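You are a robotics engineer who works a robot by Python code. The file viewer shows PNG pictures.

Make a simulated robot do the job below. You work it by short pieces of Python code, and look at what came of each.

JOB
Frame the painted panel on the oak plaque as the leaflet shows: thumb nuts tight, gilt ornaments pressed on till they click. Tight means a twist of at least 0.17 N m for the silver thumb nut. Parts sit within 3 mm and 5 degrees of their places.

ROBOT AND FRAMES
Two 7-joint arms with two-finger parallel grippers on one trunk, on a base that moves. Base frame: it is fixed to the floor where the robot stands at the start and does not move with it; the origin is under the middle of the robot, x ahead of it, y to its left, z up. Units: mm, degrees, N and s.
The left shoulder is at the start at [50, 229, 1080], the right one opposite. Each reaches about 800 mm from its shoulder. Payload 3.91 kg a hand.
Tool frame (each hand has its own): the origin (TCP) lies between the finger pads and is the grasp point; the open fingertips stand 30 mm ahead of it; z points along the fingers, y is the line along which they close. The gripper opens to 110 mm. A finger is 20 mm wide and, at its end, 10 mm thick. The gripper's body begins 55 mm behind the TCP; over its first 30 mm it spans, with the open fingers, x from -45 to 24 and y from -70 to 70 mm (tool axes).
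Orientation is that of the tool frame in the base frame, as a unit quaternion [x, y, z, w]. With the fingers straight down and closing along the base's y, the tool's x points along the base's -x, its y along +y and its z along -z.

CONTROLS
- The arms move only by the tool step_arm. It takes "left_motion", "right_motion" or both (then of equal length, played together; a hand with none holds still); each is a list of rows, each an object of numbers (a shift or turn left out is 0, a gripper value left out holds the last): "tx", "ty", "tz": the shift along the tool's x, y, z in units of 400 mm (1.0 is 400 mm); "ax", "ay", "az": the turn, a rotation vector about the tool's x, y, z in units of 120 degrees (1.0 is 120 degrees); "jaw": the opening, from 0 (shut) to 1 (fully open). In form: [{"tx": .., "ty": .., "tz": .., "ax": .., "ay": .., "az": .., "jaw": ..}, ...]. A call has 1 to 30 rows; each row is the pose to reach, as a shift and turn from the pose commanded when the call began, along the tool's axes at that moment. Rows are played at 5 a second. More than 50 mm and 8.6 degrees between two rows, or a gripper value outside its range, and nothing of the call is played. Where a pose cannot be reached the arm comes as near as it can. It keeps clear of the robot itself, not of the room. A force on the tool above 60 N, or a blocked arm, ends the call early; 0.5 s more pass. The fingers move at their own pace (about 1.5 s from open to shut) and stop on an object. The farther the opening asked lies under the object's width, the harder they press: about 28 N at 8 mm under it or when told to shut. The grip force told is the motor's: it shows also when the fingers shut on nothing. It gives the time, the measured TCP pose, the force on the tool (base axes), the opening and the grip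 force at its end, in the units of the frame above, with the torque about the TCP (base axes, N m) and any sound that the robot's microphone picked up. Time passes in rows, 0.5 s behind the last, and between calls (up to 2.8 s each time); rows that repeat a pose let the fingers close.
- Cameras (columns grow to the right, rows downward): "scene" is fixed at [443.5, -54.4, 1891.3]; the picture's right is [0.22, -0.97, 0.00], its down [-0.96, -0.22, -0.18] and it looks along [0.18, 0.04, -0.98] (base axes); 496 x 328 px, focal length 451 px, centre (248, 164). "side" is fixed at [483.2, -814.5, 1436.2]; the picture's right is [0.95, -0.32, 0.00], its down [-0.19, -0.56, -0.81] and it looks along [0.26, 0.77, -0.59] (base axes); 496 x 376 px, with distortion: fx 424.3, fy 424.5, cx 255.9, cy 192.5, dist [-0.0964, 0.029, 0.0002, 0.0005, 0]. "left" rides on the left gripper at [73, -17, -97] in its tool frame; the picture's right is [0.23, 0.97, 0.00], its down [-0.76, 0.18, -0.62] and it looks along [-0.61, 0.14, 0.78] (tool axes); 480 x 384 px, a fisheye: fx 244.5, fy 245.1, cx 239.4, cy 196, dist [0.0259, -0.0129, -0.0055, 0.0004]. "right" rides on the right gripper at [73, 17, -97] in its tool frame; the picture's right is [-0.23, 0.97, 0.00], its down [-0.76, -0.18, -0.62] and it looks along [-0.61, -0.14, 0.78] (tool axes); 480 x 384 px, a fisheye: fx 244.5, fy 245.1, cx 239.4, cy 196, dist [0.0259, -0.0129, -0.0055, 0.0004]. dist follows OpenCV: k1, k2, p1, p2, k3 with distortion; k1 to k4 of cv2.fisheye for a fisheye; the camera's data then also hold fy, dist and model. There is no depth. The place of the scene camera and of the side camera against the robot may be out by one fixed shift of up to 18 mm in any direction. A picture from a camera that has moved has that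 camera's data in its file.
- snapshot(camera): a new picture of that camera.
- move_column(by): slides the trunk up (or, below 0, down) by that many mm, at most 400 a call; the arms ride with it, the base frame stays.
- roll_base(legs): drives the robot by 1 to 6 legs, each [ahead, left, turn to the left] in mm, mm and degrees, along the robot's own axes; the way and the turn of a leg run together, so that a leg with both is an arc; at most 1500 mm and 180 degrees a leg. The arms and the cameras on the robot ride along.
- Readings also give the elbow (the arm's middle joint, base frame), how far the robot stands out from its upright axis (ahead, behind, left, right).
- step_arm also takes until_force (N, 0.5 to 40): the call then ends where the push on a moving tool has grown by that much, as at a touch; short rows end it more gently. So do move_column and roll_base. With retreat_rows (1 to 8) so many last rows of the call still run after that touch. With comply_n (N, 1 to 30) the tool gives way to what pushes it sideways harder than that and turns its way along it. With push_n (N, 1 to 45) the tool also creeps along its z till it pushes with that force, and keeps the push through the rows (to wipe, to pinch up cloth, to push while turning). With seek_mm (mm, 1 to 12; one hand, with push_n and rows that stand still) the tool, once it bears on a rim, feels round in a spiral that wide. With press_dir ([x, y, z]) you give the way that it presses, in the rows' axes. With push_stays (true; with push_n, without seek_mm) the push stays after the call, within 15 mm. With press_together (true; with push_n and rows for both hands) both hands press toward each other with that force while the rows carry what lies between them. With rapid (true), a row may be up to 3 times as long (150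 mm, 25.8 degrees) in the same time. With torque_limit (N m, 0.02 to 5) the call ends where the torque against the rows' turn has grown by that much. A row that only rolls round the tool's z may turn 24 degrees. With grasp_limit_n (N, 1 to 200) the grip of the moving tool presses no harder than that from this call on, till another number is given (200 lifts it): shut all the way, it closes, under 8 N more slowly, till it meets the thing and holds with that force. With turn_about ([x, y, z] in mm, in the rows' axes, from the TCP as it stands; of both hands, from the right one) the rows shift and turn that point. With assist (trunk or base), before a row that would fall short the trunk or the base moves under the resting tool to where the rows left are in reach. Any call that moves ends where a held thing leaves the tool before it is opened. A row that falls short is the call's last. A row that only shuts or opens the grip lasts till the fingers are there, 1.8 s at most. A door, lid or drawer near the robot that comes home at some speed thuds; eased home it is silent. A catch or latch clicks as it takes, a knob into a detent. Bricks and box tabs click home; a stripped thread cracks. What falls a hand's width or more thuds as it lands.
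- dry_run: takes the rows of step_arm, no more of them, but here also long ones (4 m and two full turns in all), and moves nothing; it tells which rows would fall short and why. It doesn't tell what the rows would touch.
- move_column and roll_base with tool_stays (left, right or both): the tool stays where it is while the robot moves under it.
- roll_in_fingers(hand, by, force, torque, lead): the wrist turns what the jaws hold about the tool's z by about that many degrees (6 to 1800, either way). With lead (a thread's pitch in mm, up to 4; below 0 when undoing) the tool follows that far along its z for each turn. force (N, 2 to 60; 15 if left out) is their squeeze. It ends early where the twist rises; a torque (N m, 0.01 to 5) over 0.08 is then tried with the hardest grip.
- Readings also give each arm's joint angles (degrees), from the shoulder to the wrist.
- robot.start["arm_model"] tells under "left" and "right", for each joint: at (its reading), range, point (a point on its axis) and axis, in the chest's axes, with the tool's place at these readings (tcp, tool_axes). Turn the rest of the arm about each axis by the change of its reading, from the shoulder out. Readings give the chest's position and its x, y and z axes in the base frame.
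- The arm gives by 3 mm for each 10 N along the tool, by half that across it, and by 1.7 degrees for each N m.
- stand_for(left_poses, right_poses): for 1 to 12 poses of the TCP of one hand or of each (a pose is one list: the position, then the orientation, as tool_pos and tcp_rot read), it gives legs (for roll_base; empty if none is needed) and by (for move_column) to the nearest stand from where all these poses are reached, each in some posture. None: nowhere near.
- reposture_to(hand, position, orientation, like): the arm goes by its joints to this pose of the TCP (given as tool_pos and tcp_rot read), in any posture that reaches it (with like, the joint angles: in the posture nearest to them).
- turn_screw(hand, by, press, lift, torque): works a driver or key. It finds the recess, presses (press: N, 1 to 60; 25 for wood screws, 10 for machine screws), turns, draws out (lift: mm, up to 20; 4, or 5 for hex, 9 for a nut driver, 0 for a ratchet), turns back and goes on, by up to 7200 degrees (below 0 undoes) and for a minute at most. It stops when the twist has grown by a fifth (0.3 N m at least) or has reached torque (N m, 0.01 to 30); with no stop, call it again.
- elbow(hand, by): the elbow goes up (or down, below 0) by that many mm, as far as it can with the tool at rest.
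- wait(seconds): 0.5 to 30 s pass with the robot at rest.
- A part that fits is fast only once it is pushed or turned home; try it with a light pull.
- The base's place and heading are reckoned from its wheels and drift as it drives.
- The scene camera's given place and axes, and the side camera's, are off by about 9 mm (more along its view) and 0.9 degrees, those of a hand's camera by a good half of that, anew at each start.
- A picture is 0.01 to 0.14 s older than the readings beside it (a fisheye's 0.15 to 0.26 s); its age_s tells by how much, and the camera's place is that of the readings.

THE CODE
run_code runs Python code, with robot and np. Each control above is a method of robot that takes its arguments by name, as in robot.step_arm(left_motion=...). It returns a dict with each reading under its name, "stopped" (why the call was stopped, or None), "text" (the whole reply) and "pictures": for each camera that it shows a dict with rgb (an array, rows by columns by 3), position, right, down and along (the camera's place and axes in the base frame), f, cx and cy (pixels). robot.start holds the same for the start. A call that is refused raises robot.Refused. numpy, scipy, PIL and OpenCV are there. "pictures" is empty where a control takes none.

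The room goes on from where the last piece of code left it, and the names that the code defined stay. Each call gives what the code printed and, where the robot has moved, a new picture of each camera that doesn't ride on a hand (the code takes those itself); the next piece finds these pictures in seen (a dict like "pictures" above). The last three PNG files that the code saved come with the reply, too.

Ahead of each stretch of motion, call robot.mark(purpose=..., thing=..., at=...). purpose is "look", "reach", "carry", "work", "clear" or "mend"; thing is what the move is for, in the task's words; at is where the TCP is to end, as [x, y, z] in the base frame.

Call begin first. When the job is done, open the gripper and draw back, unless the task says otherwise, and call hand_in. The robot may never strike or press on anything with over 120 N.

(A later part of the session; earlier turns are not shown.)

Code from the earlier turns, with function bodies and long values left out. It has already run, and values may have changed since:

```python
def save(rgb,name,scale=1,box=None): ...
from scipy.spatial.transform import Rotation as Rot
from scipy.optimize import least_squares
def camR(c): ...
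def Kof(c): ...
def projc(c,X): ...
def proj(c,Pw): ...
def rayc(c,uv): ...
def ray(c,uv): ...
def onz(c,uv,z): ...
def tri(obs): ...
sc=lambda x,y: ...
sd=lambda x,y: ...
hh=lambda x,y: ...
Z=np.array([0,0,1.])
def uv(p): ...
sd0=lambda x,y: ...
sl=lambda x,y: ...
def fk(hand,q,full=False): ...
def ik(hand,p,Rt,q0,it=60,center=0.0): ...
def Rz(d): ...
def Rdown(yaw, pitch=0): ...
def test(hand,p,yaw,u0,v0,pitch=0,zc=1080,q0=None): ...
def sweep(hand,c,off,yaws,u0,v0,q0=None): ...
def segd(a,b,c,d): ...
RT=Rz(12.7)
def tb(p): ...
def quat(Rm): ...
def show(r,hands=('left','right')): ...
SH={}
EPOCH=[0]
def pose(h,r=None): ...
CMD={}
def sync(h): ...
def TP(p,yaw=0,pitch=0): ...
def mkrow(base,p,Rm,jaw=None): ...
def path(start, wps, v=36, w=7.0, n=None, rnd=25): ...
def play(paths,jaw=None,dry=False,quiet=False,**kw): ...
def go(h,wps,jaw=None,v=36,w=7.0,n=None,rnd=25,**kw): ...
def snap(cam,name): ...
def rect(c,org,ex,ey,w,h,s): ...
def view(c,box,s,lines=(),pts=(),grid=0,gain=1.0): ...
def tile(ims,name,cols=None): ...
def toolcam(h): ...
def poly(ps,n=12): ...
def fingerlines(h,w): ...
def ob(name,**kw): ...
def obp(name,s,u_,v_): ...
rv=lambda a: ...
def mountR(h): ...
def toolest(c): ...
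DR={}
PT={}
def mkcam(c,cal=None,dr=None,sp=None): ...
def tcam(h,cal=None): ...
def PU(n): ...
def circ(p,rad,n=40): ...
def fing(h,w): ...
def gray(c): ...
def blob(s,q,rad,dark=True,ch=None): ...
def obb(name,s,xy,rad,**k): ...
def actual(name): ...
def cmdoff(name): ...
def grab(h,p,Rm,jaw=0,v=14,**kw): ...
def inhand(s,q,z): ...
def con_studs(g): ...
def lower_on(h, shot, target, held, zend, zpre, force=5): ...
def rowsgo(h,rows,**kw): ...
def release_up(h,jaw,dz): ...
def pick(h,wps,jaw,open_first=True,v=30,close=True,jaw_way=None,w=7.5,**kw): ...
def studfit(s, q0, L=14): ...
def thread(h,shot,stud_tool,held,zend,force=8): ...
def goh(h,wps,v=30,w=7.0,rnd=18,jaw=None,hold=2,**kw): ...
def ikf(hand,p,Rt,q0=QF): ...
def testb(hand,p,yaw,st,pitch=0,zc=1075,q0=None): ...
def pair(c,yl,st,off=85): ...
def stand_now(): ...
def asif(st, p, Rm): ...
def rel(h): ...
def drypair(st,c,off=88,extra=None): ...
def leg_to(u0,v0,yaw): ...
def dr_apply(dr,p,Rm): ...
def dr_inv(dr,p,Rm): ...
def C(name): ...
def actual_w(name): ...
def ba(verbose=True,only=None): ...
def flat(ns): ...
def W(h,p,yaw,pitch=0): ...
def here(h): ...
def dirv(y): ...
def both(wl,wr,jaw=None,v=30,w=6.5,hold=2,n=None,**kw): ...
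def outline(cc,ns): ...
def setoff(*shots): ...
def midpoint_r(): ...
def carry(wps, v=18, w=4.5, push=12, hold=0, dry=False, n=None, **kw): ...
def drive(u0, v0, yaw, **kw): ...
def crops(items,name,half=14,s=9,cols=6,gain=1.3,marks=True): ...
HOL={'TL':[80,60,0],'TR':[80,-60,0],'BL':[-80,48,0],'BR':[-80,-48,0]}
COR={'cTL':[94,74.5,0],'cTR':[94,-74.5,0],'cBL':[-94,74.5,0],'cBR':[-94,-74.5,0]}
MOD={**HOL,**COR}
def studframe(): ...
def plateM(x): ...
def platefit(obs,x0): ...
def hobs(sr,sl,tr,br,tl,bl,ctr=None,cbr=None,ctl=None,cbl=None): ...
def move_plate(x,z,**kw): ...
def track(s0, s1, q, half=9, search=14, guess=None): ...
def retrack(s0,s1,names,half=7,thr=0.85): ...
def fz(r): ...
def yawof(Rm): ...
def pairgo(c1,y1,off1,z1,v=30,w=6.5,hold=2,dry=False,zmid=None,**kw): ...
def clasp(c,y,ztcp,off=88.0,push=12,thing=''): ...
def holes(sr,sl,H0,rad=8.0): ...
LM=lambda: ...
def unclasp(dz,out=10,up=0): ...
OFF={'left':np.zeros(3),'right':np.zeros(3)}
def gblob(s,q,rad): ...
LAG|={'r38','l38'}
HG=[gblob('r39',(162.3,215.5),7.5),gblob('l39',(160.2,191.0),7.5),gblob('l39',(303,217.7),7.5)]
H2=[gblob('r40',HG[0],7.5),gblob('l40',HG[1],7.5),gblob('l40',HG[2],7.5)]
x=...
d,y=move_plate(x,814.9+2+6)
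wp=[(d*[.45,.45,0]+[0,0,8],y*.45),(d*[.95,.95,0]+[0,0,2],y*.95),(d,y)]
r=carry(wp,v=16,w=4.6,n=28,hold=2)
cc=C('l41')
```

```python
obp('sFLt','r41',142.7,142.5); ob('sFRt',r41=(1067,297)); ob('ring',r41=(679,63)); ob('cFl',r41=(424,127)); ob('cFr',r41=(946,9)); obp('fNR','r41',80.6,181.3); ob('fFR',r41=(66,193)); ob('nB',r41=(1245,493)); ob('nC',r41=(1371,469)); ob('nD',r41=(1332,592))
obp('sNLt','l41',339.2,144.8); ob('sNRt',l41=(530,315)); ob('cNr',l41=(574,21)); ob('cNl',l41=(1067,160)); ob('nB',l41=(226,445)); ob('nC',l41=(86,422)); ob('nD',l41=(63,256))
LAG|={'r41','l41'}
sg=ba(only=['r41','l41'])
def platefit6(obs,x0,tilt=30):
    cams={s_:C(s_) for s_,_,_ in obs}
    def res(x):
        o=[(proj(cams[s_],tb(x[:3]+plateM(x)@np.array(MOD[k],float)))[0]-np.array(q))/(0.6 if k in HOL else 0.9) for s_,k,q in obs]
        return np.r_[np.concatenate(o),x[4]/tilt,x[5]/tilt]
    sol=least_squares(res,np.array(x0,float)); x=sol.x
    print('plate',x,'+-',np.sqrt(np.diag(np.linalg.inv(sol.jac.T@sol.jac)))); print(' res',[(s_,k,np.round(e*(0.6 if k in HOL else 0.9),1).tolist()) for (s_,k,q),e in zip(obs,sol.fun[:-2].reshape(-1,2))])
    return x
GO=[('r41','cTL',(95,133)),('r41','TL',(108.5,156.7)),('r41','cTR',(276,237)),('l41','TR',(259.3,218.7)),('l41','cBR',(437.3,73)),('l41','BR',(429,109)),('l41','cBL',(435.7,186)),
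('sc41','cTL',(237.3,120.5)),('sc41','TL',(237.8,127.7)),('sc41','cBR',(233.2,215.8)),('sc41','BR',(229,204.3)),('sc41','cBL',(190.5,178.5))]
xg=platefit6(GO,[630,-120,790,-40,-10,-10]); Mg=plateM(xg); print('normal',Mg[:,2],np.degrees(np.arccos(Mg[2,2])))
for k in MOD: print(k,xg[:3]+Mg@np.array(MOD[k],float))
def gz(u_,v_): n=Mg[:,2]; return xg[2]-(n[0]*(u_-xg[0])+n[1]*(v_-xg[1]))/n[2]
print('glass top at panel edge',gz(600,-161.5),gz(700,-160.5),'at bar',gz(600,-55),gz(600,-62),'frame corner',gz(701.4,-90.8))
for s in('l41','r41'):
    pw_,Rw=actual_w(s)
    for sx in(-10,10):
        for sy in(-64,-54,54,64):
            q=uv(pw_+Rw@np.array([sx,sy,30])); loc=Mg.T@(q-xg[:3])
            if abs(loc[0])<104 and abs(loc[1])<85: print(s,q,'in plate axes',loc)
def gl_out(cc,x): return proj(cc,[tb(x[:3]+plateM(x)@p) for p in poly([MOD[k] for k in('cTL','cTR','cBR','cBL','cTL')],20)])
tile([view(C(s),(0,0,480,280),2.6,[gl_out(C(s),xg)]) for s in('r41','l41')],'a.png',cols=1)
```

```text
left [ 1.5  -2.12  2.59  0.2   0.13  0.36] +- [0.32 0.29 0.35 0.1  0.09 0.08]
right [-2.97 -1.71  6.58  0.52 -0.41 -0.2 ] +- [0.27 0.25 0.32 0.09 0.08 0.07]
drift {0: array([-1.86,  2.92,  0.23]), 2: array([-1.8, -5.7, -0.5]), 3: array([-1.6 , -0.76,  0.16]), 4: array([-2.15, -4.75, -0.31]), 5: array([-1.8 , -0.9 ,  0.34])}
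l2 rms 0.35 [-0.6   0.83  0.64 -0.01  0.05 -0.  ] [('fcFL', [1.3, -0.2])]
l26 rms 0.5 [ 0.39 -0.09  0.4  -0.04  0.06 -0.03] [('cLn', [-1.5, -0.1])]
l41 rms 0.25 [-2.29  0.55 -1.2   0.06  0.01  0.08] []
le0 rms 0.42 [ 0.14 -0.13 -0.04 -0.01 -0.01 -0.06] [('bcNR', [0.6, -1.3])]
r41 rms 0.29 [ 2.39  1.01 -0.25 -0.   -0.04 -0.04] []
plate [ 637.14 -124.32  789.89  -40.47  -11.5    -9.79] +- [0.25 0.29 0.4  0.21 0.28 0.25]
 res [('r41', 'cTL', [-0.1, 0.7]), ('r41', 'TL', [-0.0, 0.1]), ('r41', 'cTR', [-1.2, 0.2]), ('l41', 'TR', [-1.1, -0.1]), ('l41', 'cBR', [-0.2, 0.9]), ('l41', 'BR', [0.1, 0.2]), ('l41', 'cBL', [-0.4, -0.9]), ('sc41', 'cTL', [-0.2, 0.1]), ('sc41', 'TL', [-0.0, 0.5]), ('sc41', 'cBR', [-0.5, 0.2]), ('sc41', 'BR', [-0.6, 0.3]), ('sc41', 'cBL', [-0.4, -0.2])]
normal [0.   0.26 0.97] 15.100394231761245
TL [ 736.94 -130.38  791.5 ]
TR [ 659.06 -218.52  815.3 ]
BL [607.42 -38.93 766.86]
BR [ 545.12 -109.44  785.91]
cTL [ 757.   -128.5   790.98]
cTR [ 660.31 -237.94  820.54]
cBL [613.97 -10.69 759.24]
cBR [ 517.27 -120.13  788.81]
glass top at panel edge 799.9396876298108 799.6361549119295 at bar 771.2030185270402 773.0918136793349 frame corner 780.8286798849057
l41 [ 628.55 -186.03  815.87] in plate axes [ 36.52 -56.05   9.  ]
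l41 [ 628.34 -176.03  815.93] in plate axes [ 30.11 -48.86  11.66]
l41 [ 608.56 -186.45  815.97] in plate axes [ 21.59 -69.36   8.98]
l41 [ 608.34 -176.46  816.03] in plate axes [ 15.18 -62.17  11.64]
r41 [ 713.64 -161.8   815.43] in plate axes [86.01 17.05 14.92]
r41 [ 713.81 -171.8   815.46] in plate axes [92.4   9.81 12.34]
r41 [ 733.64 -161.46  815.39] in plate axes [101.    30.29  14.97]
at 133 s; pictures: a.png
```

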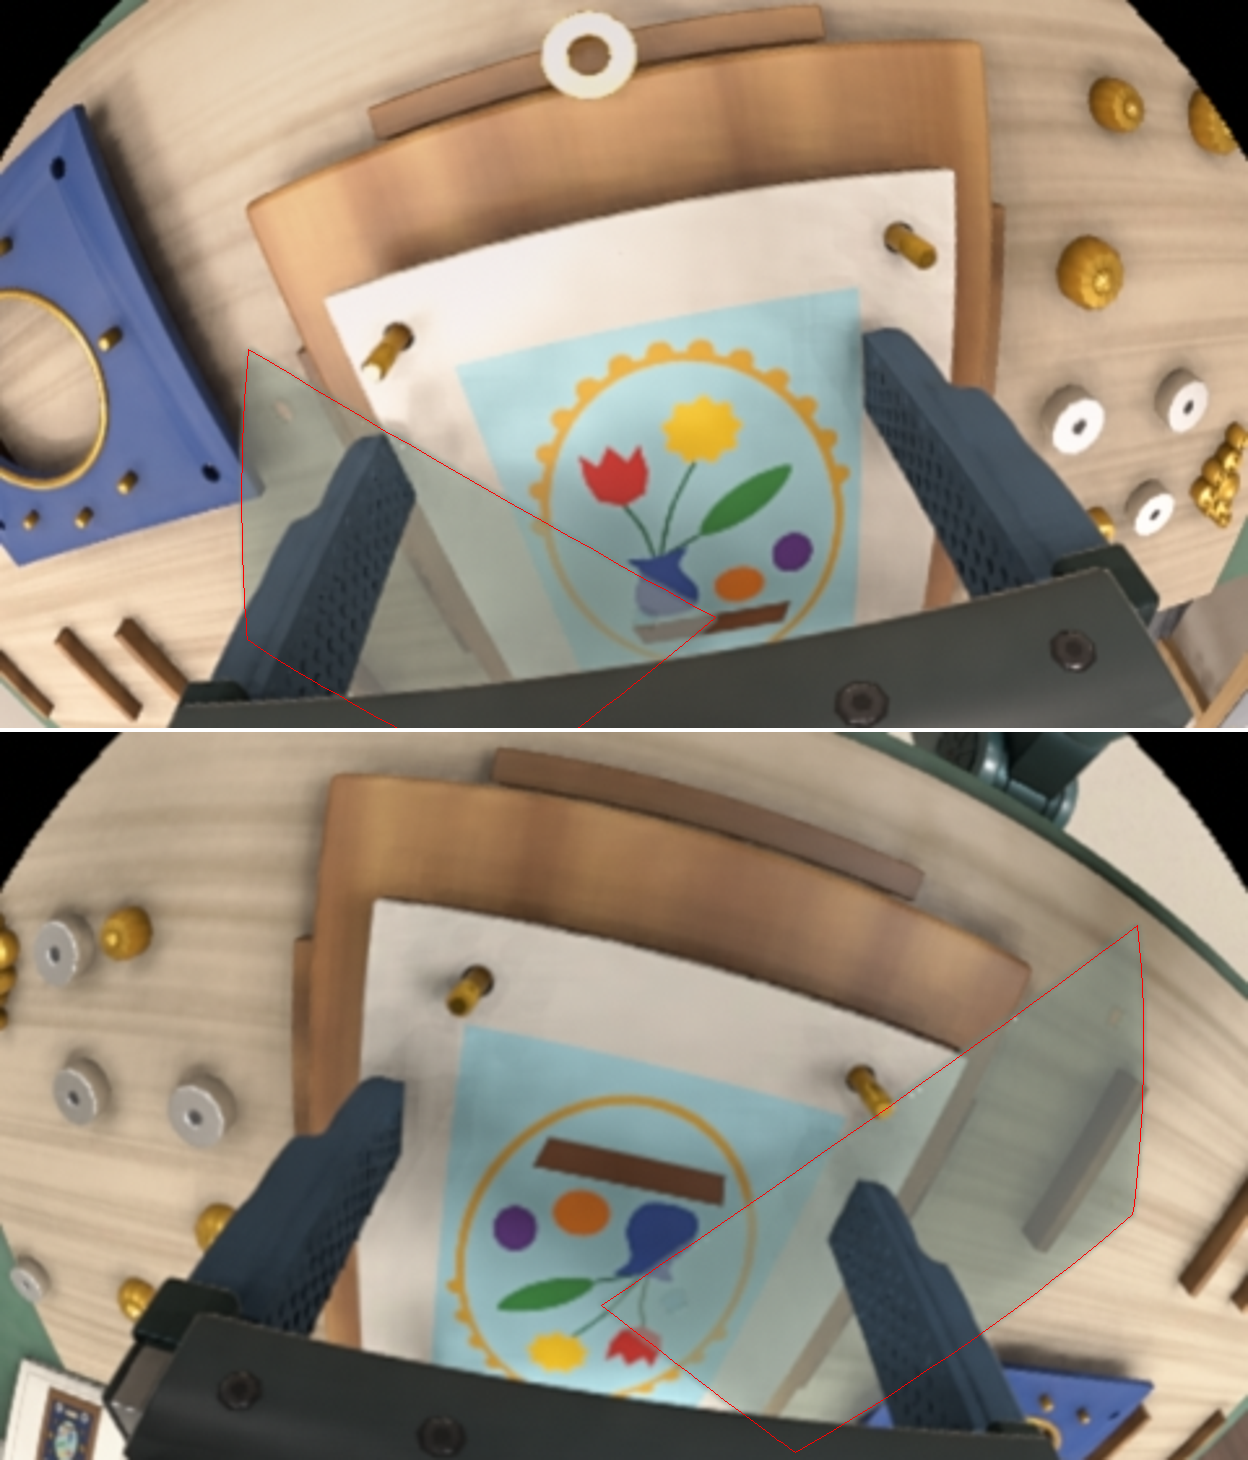

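```python
p4=lambda x,y:np.array([80+x/4-.5,110+y/4-.5])
print('bar',[uv(onz(C('r40'),p4(*q),770.6)) for q in[(516,240),(521,268),(885,192),(880,165)]])
print('board z',[uv(PT[n]) for n in('oNL','oNR','oFR')], 'nut',PU('nB'), 'cleat',PU('cLn'))
def Rx(d): return Rot.from_euler('x',d,degrees=True).as_matrix()
def gpose(x,h,gap,ytop,depth,roll=0):
    M=plateM(x); sgn=1 if h=='right' else -1
    Rh=M@Rx(roll)@Rdown(180 if h=='right' else 0)
    tip=x[:3]+M@np.array([sgn*(94.3+10+gap),ytop,-depth])
    return tip-30*Rh[:,2],Rh
def corners(p,Rh,w):
    return np.array([p+Rh@np.array([sx,sy,30]) for sy in(-w/2-10,-w/2,w/2,w/2+10) for sx in(-10,10)])
GP={'right':dict(gap=3,ytop=7,depth=11),'left':dict(gap=3,ytop=0,depth=9.0,roll=4.5)}
for h,w in(('right',110),('left',44)):
    p,Rh=gpose(xg,h,**GP[h]); cs=corners(p,Rh,w); print(h,p); print(np.c_[cs,(cs-xg[:3])@Mg])
def WT(h,p,Rt):
    a,b=dr_inv(DR.get(EPOCH[0],np.zeros(3)),tb(p),RT@Rt); return a+OFF[h],b
for h in('left','right'): sync(h); OFF[h]=np.zeros(3)
HV={h:gpose(xg,h,**{**GP[h],'depth':-14}) for h in GP}
wl=[(CMD['left'][0]+tb([-6,3,22]),CMD['left'][1]),WT('left',HV['left'][0]+[0,0,30],HV['left'][1]),WT('left',*HV['left'])]
wr=[(CMD['right'][0]+tb([6,0,22]),CMD['right'][1]),WT('right',HV['right'][0]+[0,0,14],HV['right'][1]),WT('right',*HV['right'])]
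print([uv(a) for a,b in wl],[uv(a) for a,b in wr])
both(wl,wr,jaw={'left':44,'right':110},v=24,w=6,dry=True)
```

```text
bar [array([640.07, -64.22, 770.6 ]), array([641.06, -57.02, 770.6 ]), array([560.58, -59.11, 770.6 ]), array([561.1, -65.8, 770.6])]
board z [array([499.84, 303.36, 757.38]), array([ 510.73, -550.63,  757.08]), array([ 878.55, -546.85,  755.74])] nut [ 663.02 -384.78  767.26] cleat [ 594.41 -127.17  764.47]
right [ 723.32 -181.46  824.96]
[[ 757.89 -135.27  781.42   97.3    72.    -11.  ]
 [ 773.1  -147.8   784.79  117.3    72.    -11.  ]
 [ 751.4  -142.61  783.4    97.3    62.    -11.  ]
 [ 766.61 -155.15  786.78  117.3    62.    -11.  ]
 [ 680.01 -223.41  805.22   97.3   -48.    -11.  ]
 [ 695.23 -235.94  808.6   117.3   -48.    -11.  ]
 [ 673.52 -230.75  807.21   97.3   -58.    -11.  ]
 [ 688.74 -243.29  810.58  117.3   -58.    -11.  ]]
left [553.98 -53.36 792.43]
[[ 542.4   -89.78  768.68  -97.3   -31.9   -11.51]
 [ 527.19  -77.24  765.31 -117.3   -31.9   -11.51]
 [ 548.87  -82.25  767.46  -97.3   -21.93  -10.73]
 [ 533.66  -69.72  764.09 -117.3   -21.93  -10.73]
 [ 577.34  -49.13  762.09  -97.3    21.93   -7.27]
 [ 562.12  -36.6   758.72 -117.3    21.93   -7.27]
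 [ 583.81  -41.61  760.87  -97.3    31.9    -6.49]
 [ 568.59  -29.07  757.5  -117.3    31.9    -6.49]]
[array([ 616.51, -238.16,  868.4 ]), array([557.01, -46.85, 844.64]), array([557.01, -46.85, 814.64])] [array([ 729.6 , -227.45,  868.3 ]), array([ 725.6 , -175.42,  863.1 ]), array([ 725.6 , -175.42,  849.1 ])]
every row is in reach
at 133 s; pictures: scene, side
```

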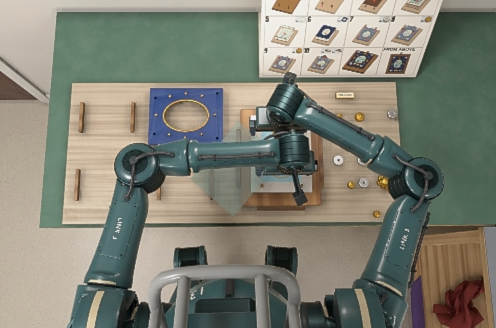

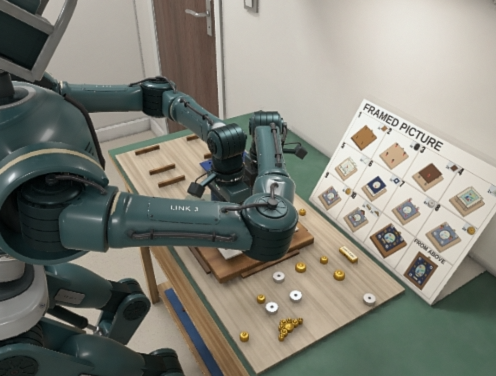

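```python
GP['left'].update(ytop=-4,depth=9.2)
HV={h:gpose(xg,h,**{**GP[h],'depth':-12}) for h in GP}
wl=[(CMD['left'][0]+tb([-6,3,22]),CMD['left'][1]),WT('left',HV['left'][0]+[0,0,32],HV['left'][1]),WT('left',*HV['left'])]
wr=[(CMD['right'][0]+tb([6,0,22]),CMD['right'][1]),WT('right',HV['right'][0]+[0,0,16],HV['right'][1]),WT('right',*HV['right'])]
robot.mark(purpose='mend',thing='glass pane that slipped from the clasp',at=tb(gpose(xg,'right',**GP['right'])[0]).tolist())
r=both(wl,wr,jaw={'left':44,'right':110},v=20,w=5.5)
def snapavg(cam,name,n=4):
    c=snap(cam,name); c['rgb']=np.mean([np.asarray(c['rgb'],float)]+[np.asarray(robot.snapshot(camera=cam)['pictures'][cam]['rgb'],float) for _ in range(n-1)],0).round().astype(np.uint8); c['avg']=1; return c
c=snapavg('right','r42'); cc=C('r42')
LM=lambda:[PT[n] for n in PT if n[0] not in 'bpg' and n[:2]!='sp']
gh=lambda x:[tb(x[:3]+plateM(x)@np.array(MOD[k],float)) for k in HOL]
view(cc,(0,0,480,300),3,[gl_out(cc,xg)],proj(cc,LM()+gh(xg)),gain=1.0).save('a.png')
c=snapavg('left','l42'); cc=C('l42')
view(cc,(0,0,480,300),3,[gl_out(cc,xg)],proj(cc,LM()+gh(xg)),gain=1.0).save('b.png')
```

```text
t 137.1 stopped: None base [260.2, -62.3, 12.9] chest [259.8, -65.1, 1066.9]
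  left uvz [557.65 -49.1  810.9 ] yaw -40.1 zax [0.055, -0.204, -0.977] F [ 0.03 -0.31  0.1 ] M [-0.02  0.02  0.01] w 44.6 g 0.0 q [74, 39, -89, 130, 71, -79, 50]
  right uvz [ 727.73 -174.56  848.2 ] yaw 140.0 zax [-0.001, -0.257, -0.966] F [ 0.47 -0.21 -0.2 ] M [ 0.05 -0.01 -0.03] w 107.9 g 0.2 q [87, 12, -93, 80, 82, -100, -72]
  | left joints allow a turn about the tool's z of: [230.0, -140.0]
  | right joints allow a turn about the tool's z of: [240.0, -100.0]
  meas-cmd left [ 3.25  1.19 -2.6 ] [ 0.03 -0.42 -0.29]
  meas-cmd right [2.13 1.38 1.03] [ 0.21 -0.03 -0.13]
   r42 camTCP-reading [ 0.25  1.36 -1.89]
   l42 camTCP-reading [-0.28 -0.66  0.35]
at 137 s; pictures: scene, side, a.png, b.png
```

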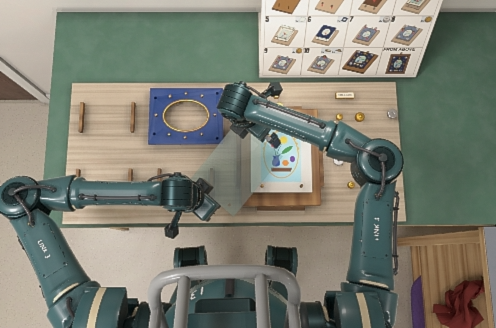

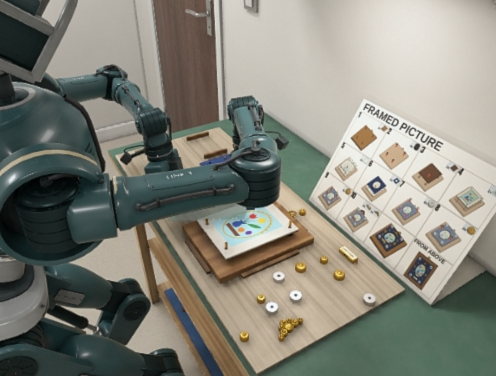

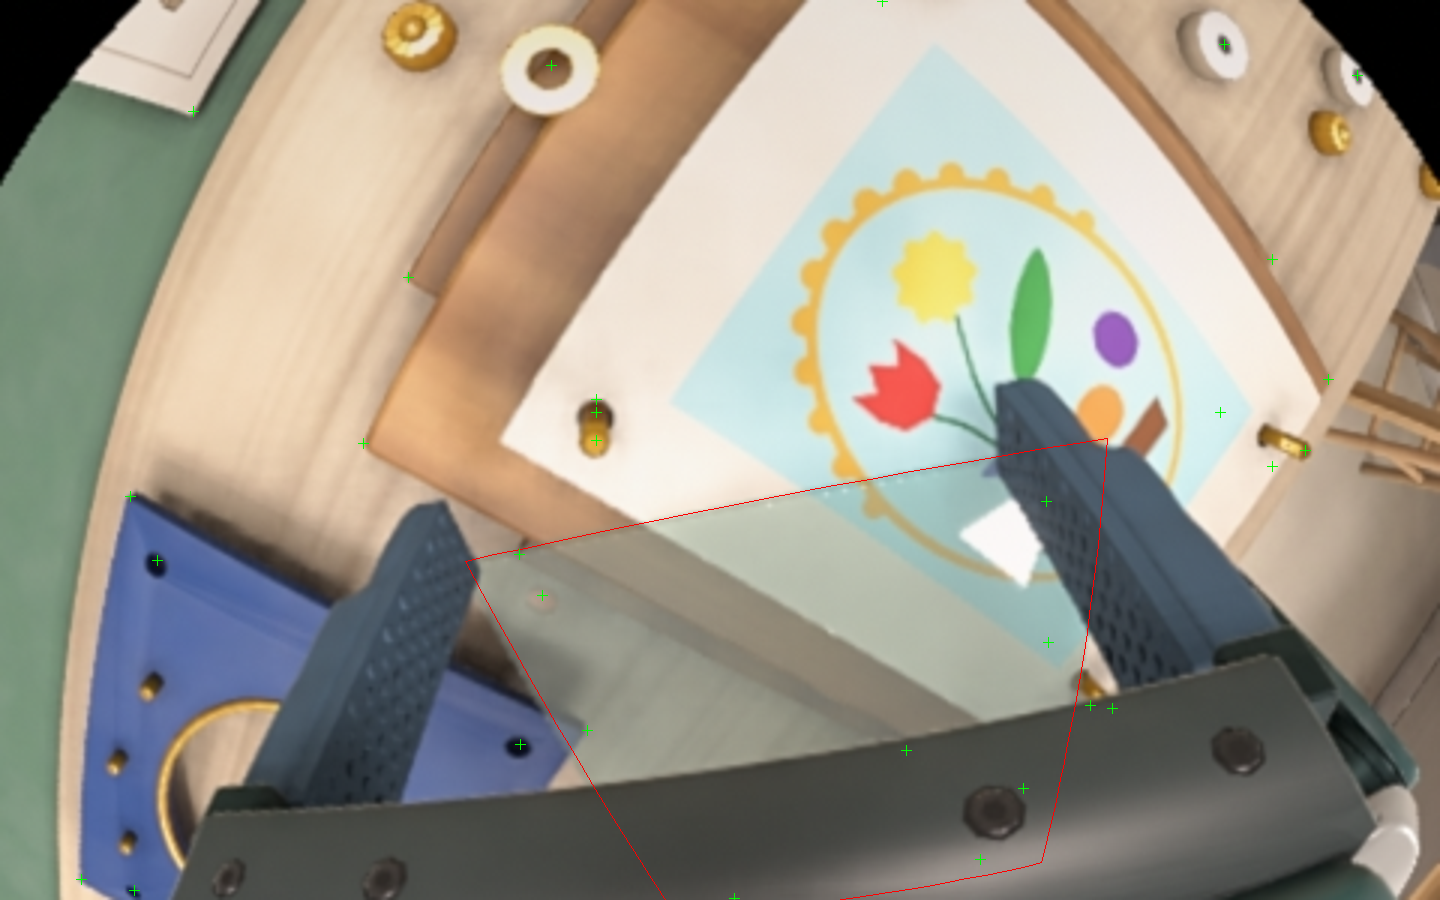

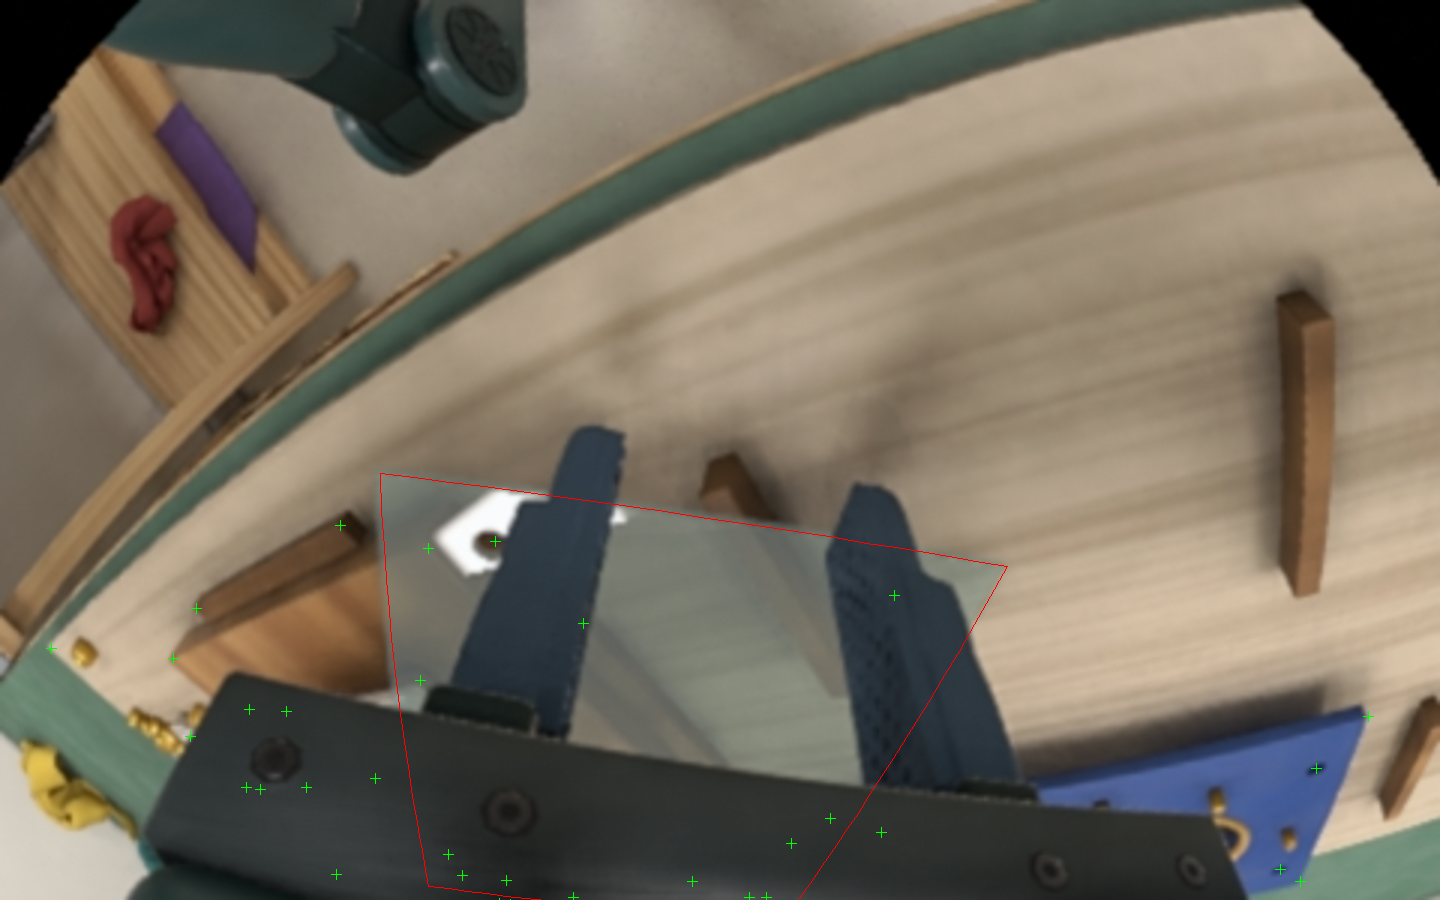

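```python
ob('sFLt',r42=(595,443)); ob('ring',r42=(550,69)); ob('cFl',r42=(409,281)); obb('fFR','r42',(155,565),6); obb('fNR','r42',(517,747),6); ob('nB',r42=(1225,45)); ob('sNRt',r42=(1305,450))
ob('cNr',l42=(196,610)); ob('cNl',l42=(337,527)); ob('fNL',l42=(1315,769)); ob('fcNL',l42=(1366,716))
sg=ba(only=['r42','l42']); setoff('l42','r42')
GO2=GO+[('r42','TL',hh(541,600)),('l42','BR',hh(490,544)),('l42','cBR',hh(374,475)),('l42','cBL',hh(1004,571))]
xg=platefit6(GO2,xg); Mg=plateM(xg); print('normal',Mg[:,2],[np.round(xg[:3]+Mg@np.array(MOD[k],float),1).tolist() for k in COR])
for h,w,s in(('right',108,'r42'),('left',44.6,'l42')):
    p,Rh=gpose(xg,h,**GP[h]); cs=corners(p,Rh,w); print(h,p,'lowest',cs[:,2].min().round(1)); 
    pw_,Rw=actual_w(s); print(' now in plate axes',((corners(uv(pw_),RT.T@Rw,w)-xg[:3])@Mg)[[0,1,6,7]].ravel())
```

```text
fFR r42 [156.08 565.31] (155, 565)
fNR r42 [518.09 747.5 ] (517, 747)
left [ 1.51 -2.13  2.52  0.19  0.12  0.37] +- [0.31 0.28 0.35 0.1  0.08 0.07]
right [-2.98 -1.77  6.6   0.51 -0.44 -0.2 ] +- [0.26 0.24 0.32 0.09 0.08 0.07]
drift {0: array([-1.76,  2.82,  0.24]), 2: array([-1.9 , -5.72, -0.5 ]), 3: array([-1.63, -0.75,  0.16]), 4: array([-2.18, -4.78, -0.3 ]), 5: array([-1.83, -0.86,  0.32])}
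l2 rms 0.35 [-0.56  0.83  0.62 -0.02  0.05 -0.01] [('fcFL', [1.3, -0.2])]
l26 rms 0.51 [ 0.4  -0.11  0.4  -0.04  0.06 -0.04] [('cLn', [-1.5, -0.1])]
l42 rms 0.19 [-0.06  0.55 -0.08  0.05 -0.01 -0.01] []
le0 rms 0.42 [ 0.12 -0.12 -0.03 -0.01 -0.01 -0.06] [('bcNR', [0.6, -1.3])]
r42 rms 0.27 [ 0.11 -0.51 -0.29 -0.06 -0.02 -0.03] []
left OFF [-3.13 -1.39  2.53] true [554.55 -49.37 810.97] yaw -39.77 zax [0.056, -0.204, -0.977]
right OFF [-2.23 -1.64  0.16] true [ 725.55 -173.82  847.01] yaw 140.36 zax [0.0, -0.257, -0.966]
plate [ 637.04 -124.5   790.37  -40.35  -11.38   -9.64] +- [0.18 0.22 0.27 0.13 0.22 0.19]
 res [('r41', 'cTL', [-0.3, 1.0]), ('r41', 'TL', [-0.2, 0.4]), ('r41', 'cTR', [-0.8, -0.0]), ('l41', 'TR', [-1.4, 0.1]), ('l41', 'cBR', [0.0, 0.8]), ('l41', 'BR', [0.3, 0.1]), ('l41', 'cBL', [0.0, -0.7]), ('sc41', 'cTL', [-0.2, 0.1]), ('sc41', 'TL', [-0.0, 0.5]), ('sc41', 'cBR', [-0.4, 0.2]), ('sc41', 'BR', [-0.4, 0.4]), ('sc41', 'cBL', [-0.4, -0.2]), ('r42', 'TL', [0.2, -0.4]), ('l42', 'BR', [0.2, -0.1]), ('l42', 'cBR', [0.4, 0.5]), ('l42', 'cBL', [0.0, -0.8])]
normal [0.   0.26 0.97] [[756.9, -128.5, 791.4], [660.4, -238.2, 820.6], [613.6, -10.8, 760.1], [517.2, -120.6, 789.4]]
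right [ 723.35 -181.59  825.21] lowest 782.0
 now in plate axes [ 98.04  73.93  12.11 118.04  73.84  12.11  97.45 -54.07  12.01 117.45 -54.16  12.01]
left [551.15 -56.72 793.78] lowest 758.9
 now in plate axes [ -96.47  -32.05    6.84 -116.47  -31.89    6.71  -95.99   32.35   11.9  -115.99   32.51   11.76]
at 137 s; pictures: none, as the robot has not moved
```

```python
GP['left'].update(depth=9.7)
wl=[WT('left',*gpose(xg,'left',**{**GP['left'],'depth':d_})) for d_ in(-5,GP['left']['depth'])]
wr=[WT('right',*gpose(xg,'right',**{**GP['right'],'depth':d_})) for d_ in(-5,GP['right']['depth'])]
r=both(wl,wr,v=6,hold=2,until_force=4)
c=snapavg('right','r43'); c=snapavg('left','l43')
it=retrack('r42','r43',['sFLt','ring','cFl','fFR','fNR','nB'],thr=.75)+retrack('l42','l43',['cNr','cNl','fNL','fcNL'],thr=.75)
sg=ba(only=['r43','l43']); setoff('l43','r43')
for h,w,s in(('right',108,'r43'),('left',44.6,'l43')):
    pw_,Rw=actual_w(s); cs=corners(uv(pw_),RT.T@Rw,w); print(' now in plate axes',((cs-xg[:3])@Mg)[[0,1,6,7]].ravel(),'lowest',cs[:,2].min())
tile([view(C(s),(60,100,420,270),4,[gl_out(C(s),xg)],proj(C(s),LM()+gh(xg)),gain=1.0) for s in('r43','l43')],'a.png',cols=1)
```

```text
t 138.9 stopped: None base [260.2, -62.3, 12.9] chest [258.8, -65.2, 1069.2]
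  left uvz [553.   -56.97 795.  ] yaw -40.1 zax [0.055, -0.206, -0.977] F [0.43 0.11 0.1 ] M [ 0.02 -0.    0.  ] w 44.6 g 0.2 q [72, 38, -92, 129, 68, -78, 51]
  right uvz [ 725.42 -182.55  825.5 ] yaw 140.0 zax [-0.001, -0.257, -0.966] F [ 0.7  -0.06  0.  ] M [ 0.02 -0.   -0.03] w 107.9 g 0.1 q [85, 14, -94, 81, 80, -98, -71]
  | left joints allow a turn about the tool's z of: [230.0, -140.0]
  | right joints allow a turn about the tool's z of: [250.0, -100.0]
  meas-cmd left [ 2.04  0.78 -0.83] [-0.26 -0.46 -0.42]
  meas-cmd right [2.05 1.15 0.12] [ 0.04 -0.1  -0.26]
   r43 camTCP-reading [ 0.01  1.21 -0.59]
   l43 camTCP-reading [ 1.36  0.44 -0.72]
lost fNR r43 0.33
left [ 1.51 -2.12  2.49  0.19  0.12  0.38] +- [0.3  0.28 0.35 0.1  0.08 0.07]
right [-2.98 -1.79  6.6   0.51 -0.45 -0.19] +- [0.26 0.24 0.31 0.09 0.08 0.07]
drift {0: array([-1.67,  2.77,  0.24]), 2: array([-1.97, -5.82, -0.51]), 3: array([-1.63, -0.76,  0.16]), 4: array([-2.19, -4.9 , -0.31]), 5: array([-1.87, -0.76,  0.31])}
l2 rms 0.35 [-0.54  0.79  0.57 -0.02  0.05 -0.02] [('fcFL', [1.3, -0.2])]
l21 rms 0.37 [ 1.12  0.15  0.1   0.03 -0.41 -0.54] [('fcNL', [-1.2, 0.0])]
l26 rms 0.51 [ 0.4  -0.14  0.4  -0.05  0.06 -0.04] [('cLn', [-1.5, -0.1])]
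l43 rms 0.29 [-0.16  0.71 -0.08  0.02  0.01  0.02] []
le0 rms 0.42 [ 0.11 -0.14 -0.05 -0.01 -0.   -0.07] [('bcNR', [0.6, -1.3])]
r43 rms 0.19 [-0.06  0.01 -0.26  0.02  0.    0.  ] []
left OFF [-2.76 -1.82  1.31] true [550.79 -56.32 794.52] yaw -39.73 zax [0.056, -0.205, -0.977]
right OFF [-1.92 -1.8   0.39] true [ 723.03 -181.36  824.98] yaw 140.41 zax [0.0, -0.256, -0.967]
 now in plate axes [ 97.08  71.09 -11.06 117.08  71.02 -11.07  96.63 -56.91 -11.25 116.63 -56.98 -11.26] lowest 781.8754706219011
 now in plate axes [ -97.7   -36.4   -10.81 -117.7   -36.25  -10.95  -97.25   28.     -5.81 -117.25   28.15   -5.96] lowest 759.5806068489134
at 139 s; pictures: scene, side, a.png
```

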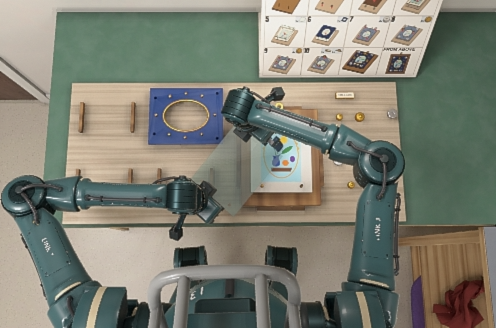

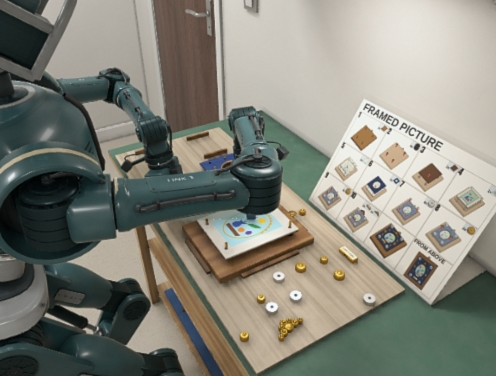

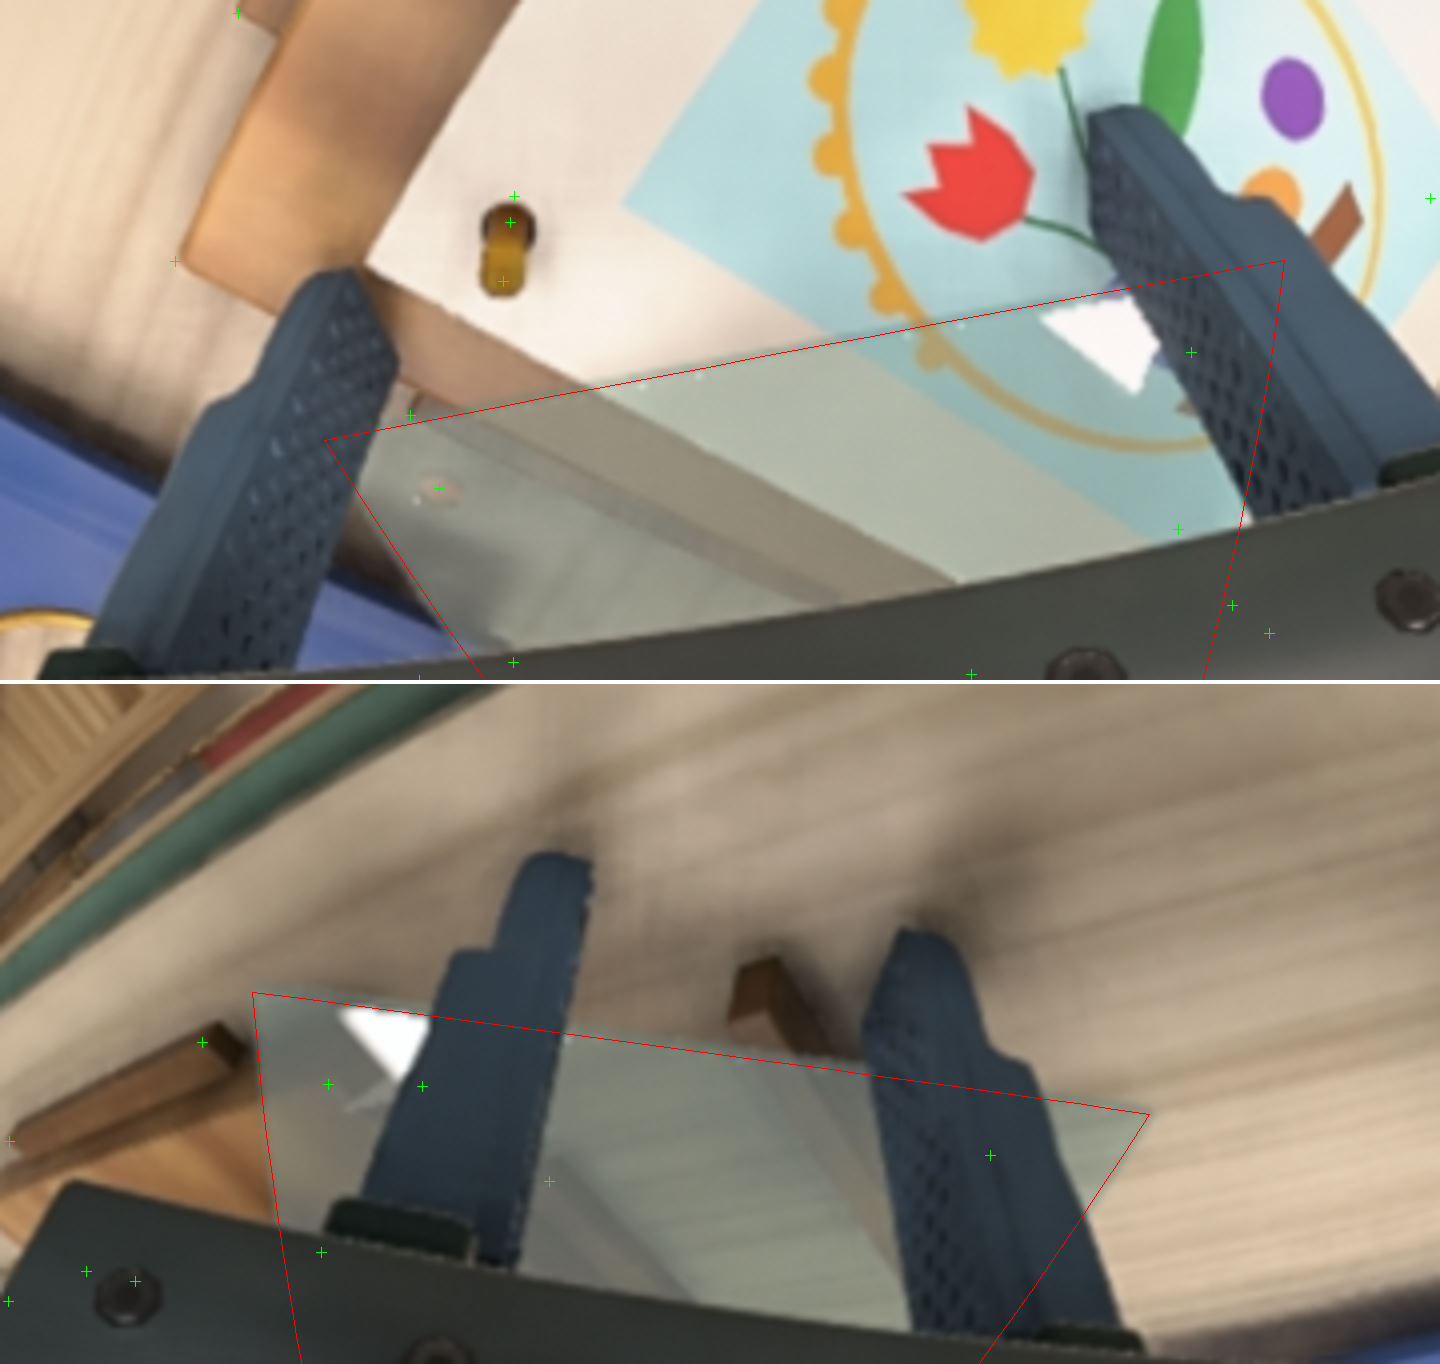

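```python
def toein(h,deg,dz=0):
    p,Rm=CMD[h]; R2=Rm@Rot.from_euler('y',-deg,degrees=True).as_matrix(); k=np.array([-10,0,30.])
    return p+Rm@k-R2@k+Rm[:,2]*dz,R2
print(toein('left',3.7)[1][:,2]@CMD['left'][1][:,0])  # <0: tips lean toward the plate
r=play({'left':[toein('left',1.8),toein('left',3.7,0.3)],'right':[toein('right',1.8),toein('right',3.7)]},until_force=5)
assert not r['stopped']
def midpoint_r(dz=20):
    (pl,Rl),(pr,Rr)=pose('left'),pose('right'); m=(pl+Rl[:,2]*dz+pr+Rr[:,2]*dz)/2
    return (CMD['right'][1].T@(m-pr)).tolist()
z0=[dict(tx=0,ty=0,tz=0,ax=0,ay=0,az=0)]*8
r=robot.step_arm(left_motion=z0,right_motion=z0,push_n=22,press_together=True,turn_about=midpoint_r()); show(r)
c=snapavg('right','r44'); c=snapavg('left','l44')
tile([view(C(s),(60,100,420,270),4,[gl_out(C(s),xg)],[],gain=1.0) for s in('r44','l44')],'a.png',cols=1)
```

```text
-0.064532308252958
t 139.8 stopped: None base [260.1, -62.2, 12.9] chest [258.6, -65.3, 1069.3]
  left uvz [550.6  -55.81 793.6 ] yaw -39.3 zax [0.104, -0.24, -0.965] F [-1.13 -0.46  3.3 ] M [ 0.04  0.   -0.01] w 44.7 g 0.0 q [71, 40, -92, 132, 63, -76, 53]
  right uvz [ 725.55 -184.22  824.7 ] yaw 139.5 zax [-0.053, -0.218, -0.974] F [0.22 0.05 0.  ] M [-0.02  0.02 -0.03] w 107.9 g 0.1 q [84, 14, -92, 79, 83, -98, -74]
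  | left joints allow a turn about the tool's z of: [260.0, -150.0]
  | right joints allow a turn about the tool's z of: [250.0, -90.0]
  meas-cmd left [ 1.04  0.93 -0.92] [ 0.05 -0.37 -0.02]
  meas-cmd right [ 0.74  0.87 -0.31] [-0.15  0.07 -0.11]
t 141.7 stopped: None base [260.2, -62.3, 12.9] chest [258.3, -65.1, 1069.2]
  left uvz [553.58 -57.61 794.7 ] yaw -39.8 zax [0.079, -0.228, -0.97] F [-19.35  17.38   4.7 ] M [ 0.33  0.21 -0.11] w 44.6 g 0.0 q [72, 38, -92, 130, 66, -76, 52]
  right uvz [ 722.04 -182.5   826.3 ] yaw 139.2 zax [-0.033, -0.231, -0.972] F [ 17.05 -12.14   3.8 ] M [-0.3  -0.15  0.24] w 108.0 g 0.4 q [84, 14, -93, 81, 82, -98, -72]
  | left joints allow a turn about the tool's z of: [250.0, -150.0]
  | right joints allow a turn about the tool's z of: [250.0, -100.0]
   r44 camTCP-reading [ 0.18  0.31 -1.98]
   l44 camTCP-reading [-0.01 -1.19  0.6 ]
at 142 s; pictures: scene, side, a.png
```

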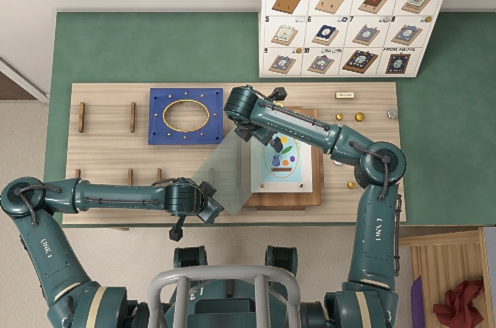

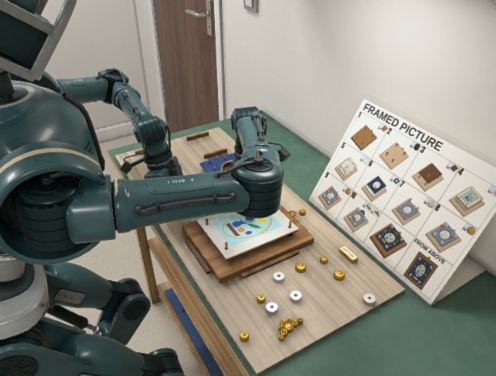

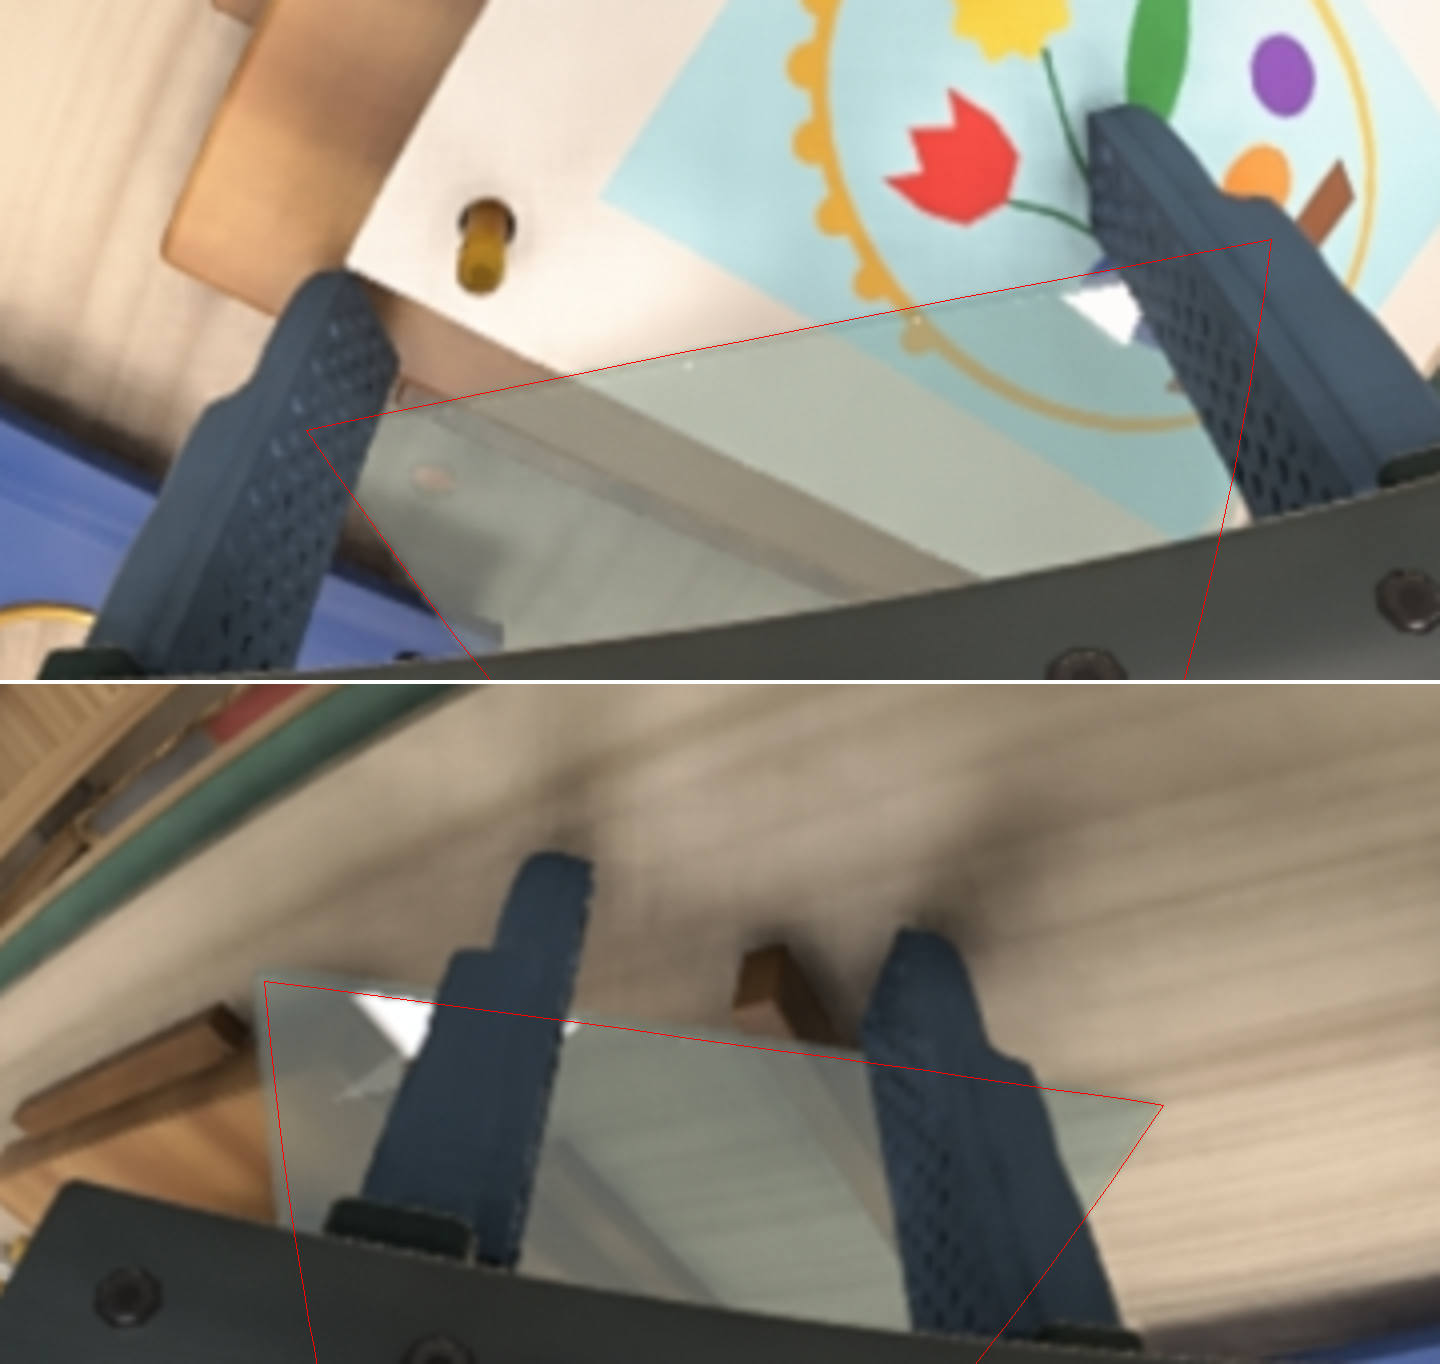

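```python
dr=DR[EPOCH[0]]; nb=Rz(-dr[2])@tb(Mg[:,2])
ax=np.cross(nb,Z); Rlev=rv(ax/np.linalg.norm(ax)*np.arccos(nb[2]))
r=carry([(nb*24,0)],v=6,push=22,hold=1)
c=snapavg('right','r45'); c=snapavg('left','l45')
tile([view(C(s),(60,100,420,270),3,gain=1.0) for s in('r44','r45','l44','l45')],'a.png',cols=1)
```

```text
t 143.5 stopped: None base [260.2, -62.3, 12.9] chest [258.8, -65.2, 1069.2]
  left uvz [551.89 -52.82 813.7 ] yaw -39.8 zax [0.073, -0.226, -0.971] F [-16.68  14.22  -3.7 ] M [ 0.33  0.29 -0.06] w 44.6 g 0.0 q [74, 40, -89, 132, 69, -78, 52]
  right uvz [ 721.22 -177.5   848.3 ] yaw 139.2 zax [-0.033, -0.231, -0.972] F [ 16.86 -13.44   3.8 ] M [-0.3  -0.15  0.25] w 108.0 g 0.1 q [86, 14, -91, 81, 83, -100, -71]
  | left joints allow a turn about the tool's z of: [230.0, -140.0]
  | right joints allow a turn about the tool's z of: [240.0, -100.0]
7 rows; mid [ 636.56 -115.16  831.  ] moved-asked [-1.3  -1.28 -2.69] sep 213.1
   r45 camTCP-reading [ 0.97  1.06 -1.88]
   l45 camTCP-reading [ 2.13 -1.34  0.44]
at 144 s; pictures: scene, side
```

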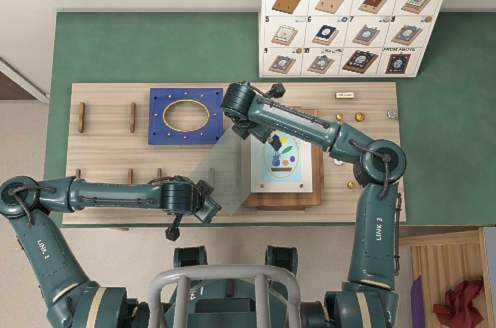

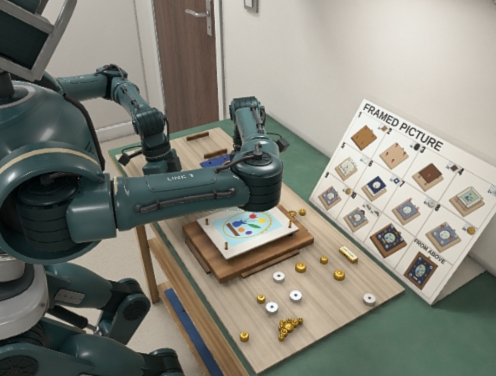

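```python
tile([view(C(s),(100,130,380,260),2.8,gain=1.0,grid=20) for s in('r44','l44','r45','l45')],'a.png',cols=2)
```

```text
at 144 s; pictures: a.png
```

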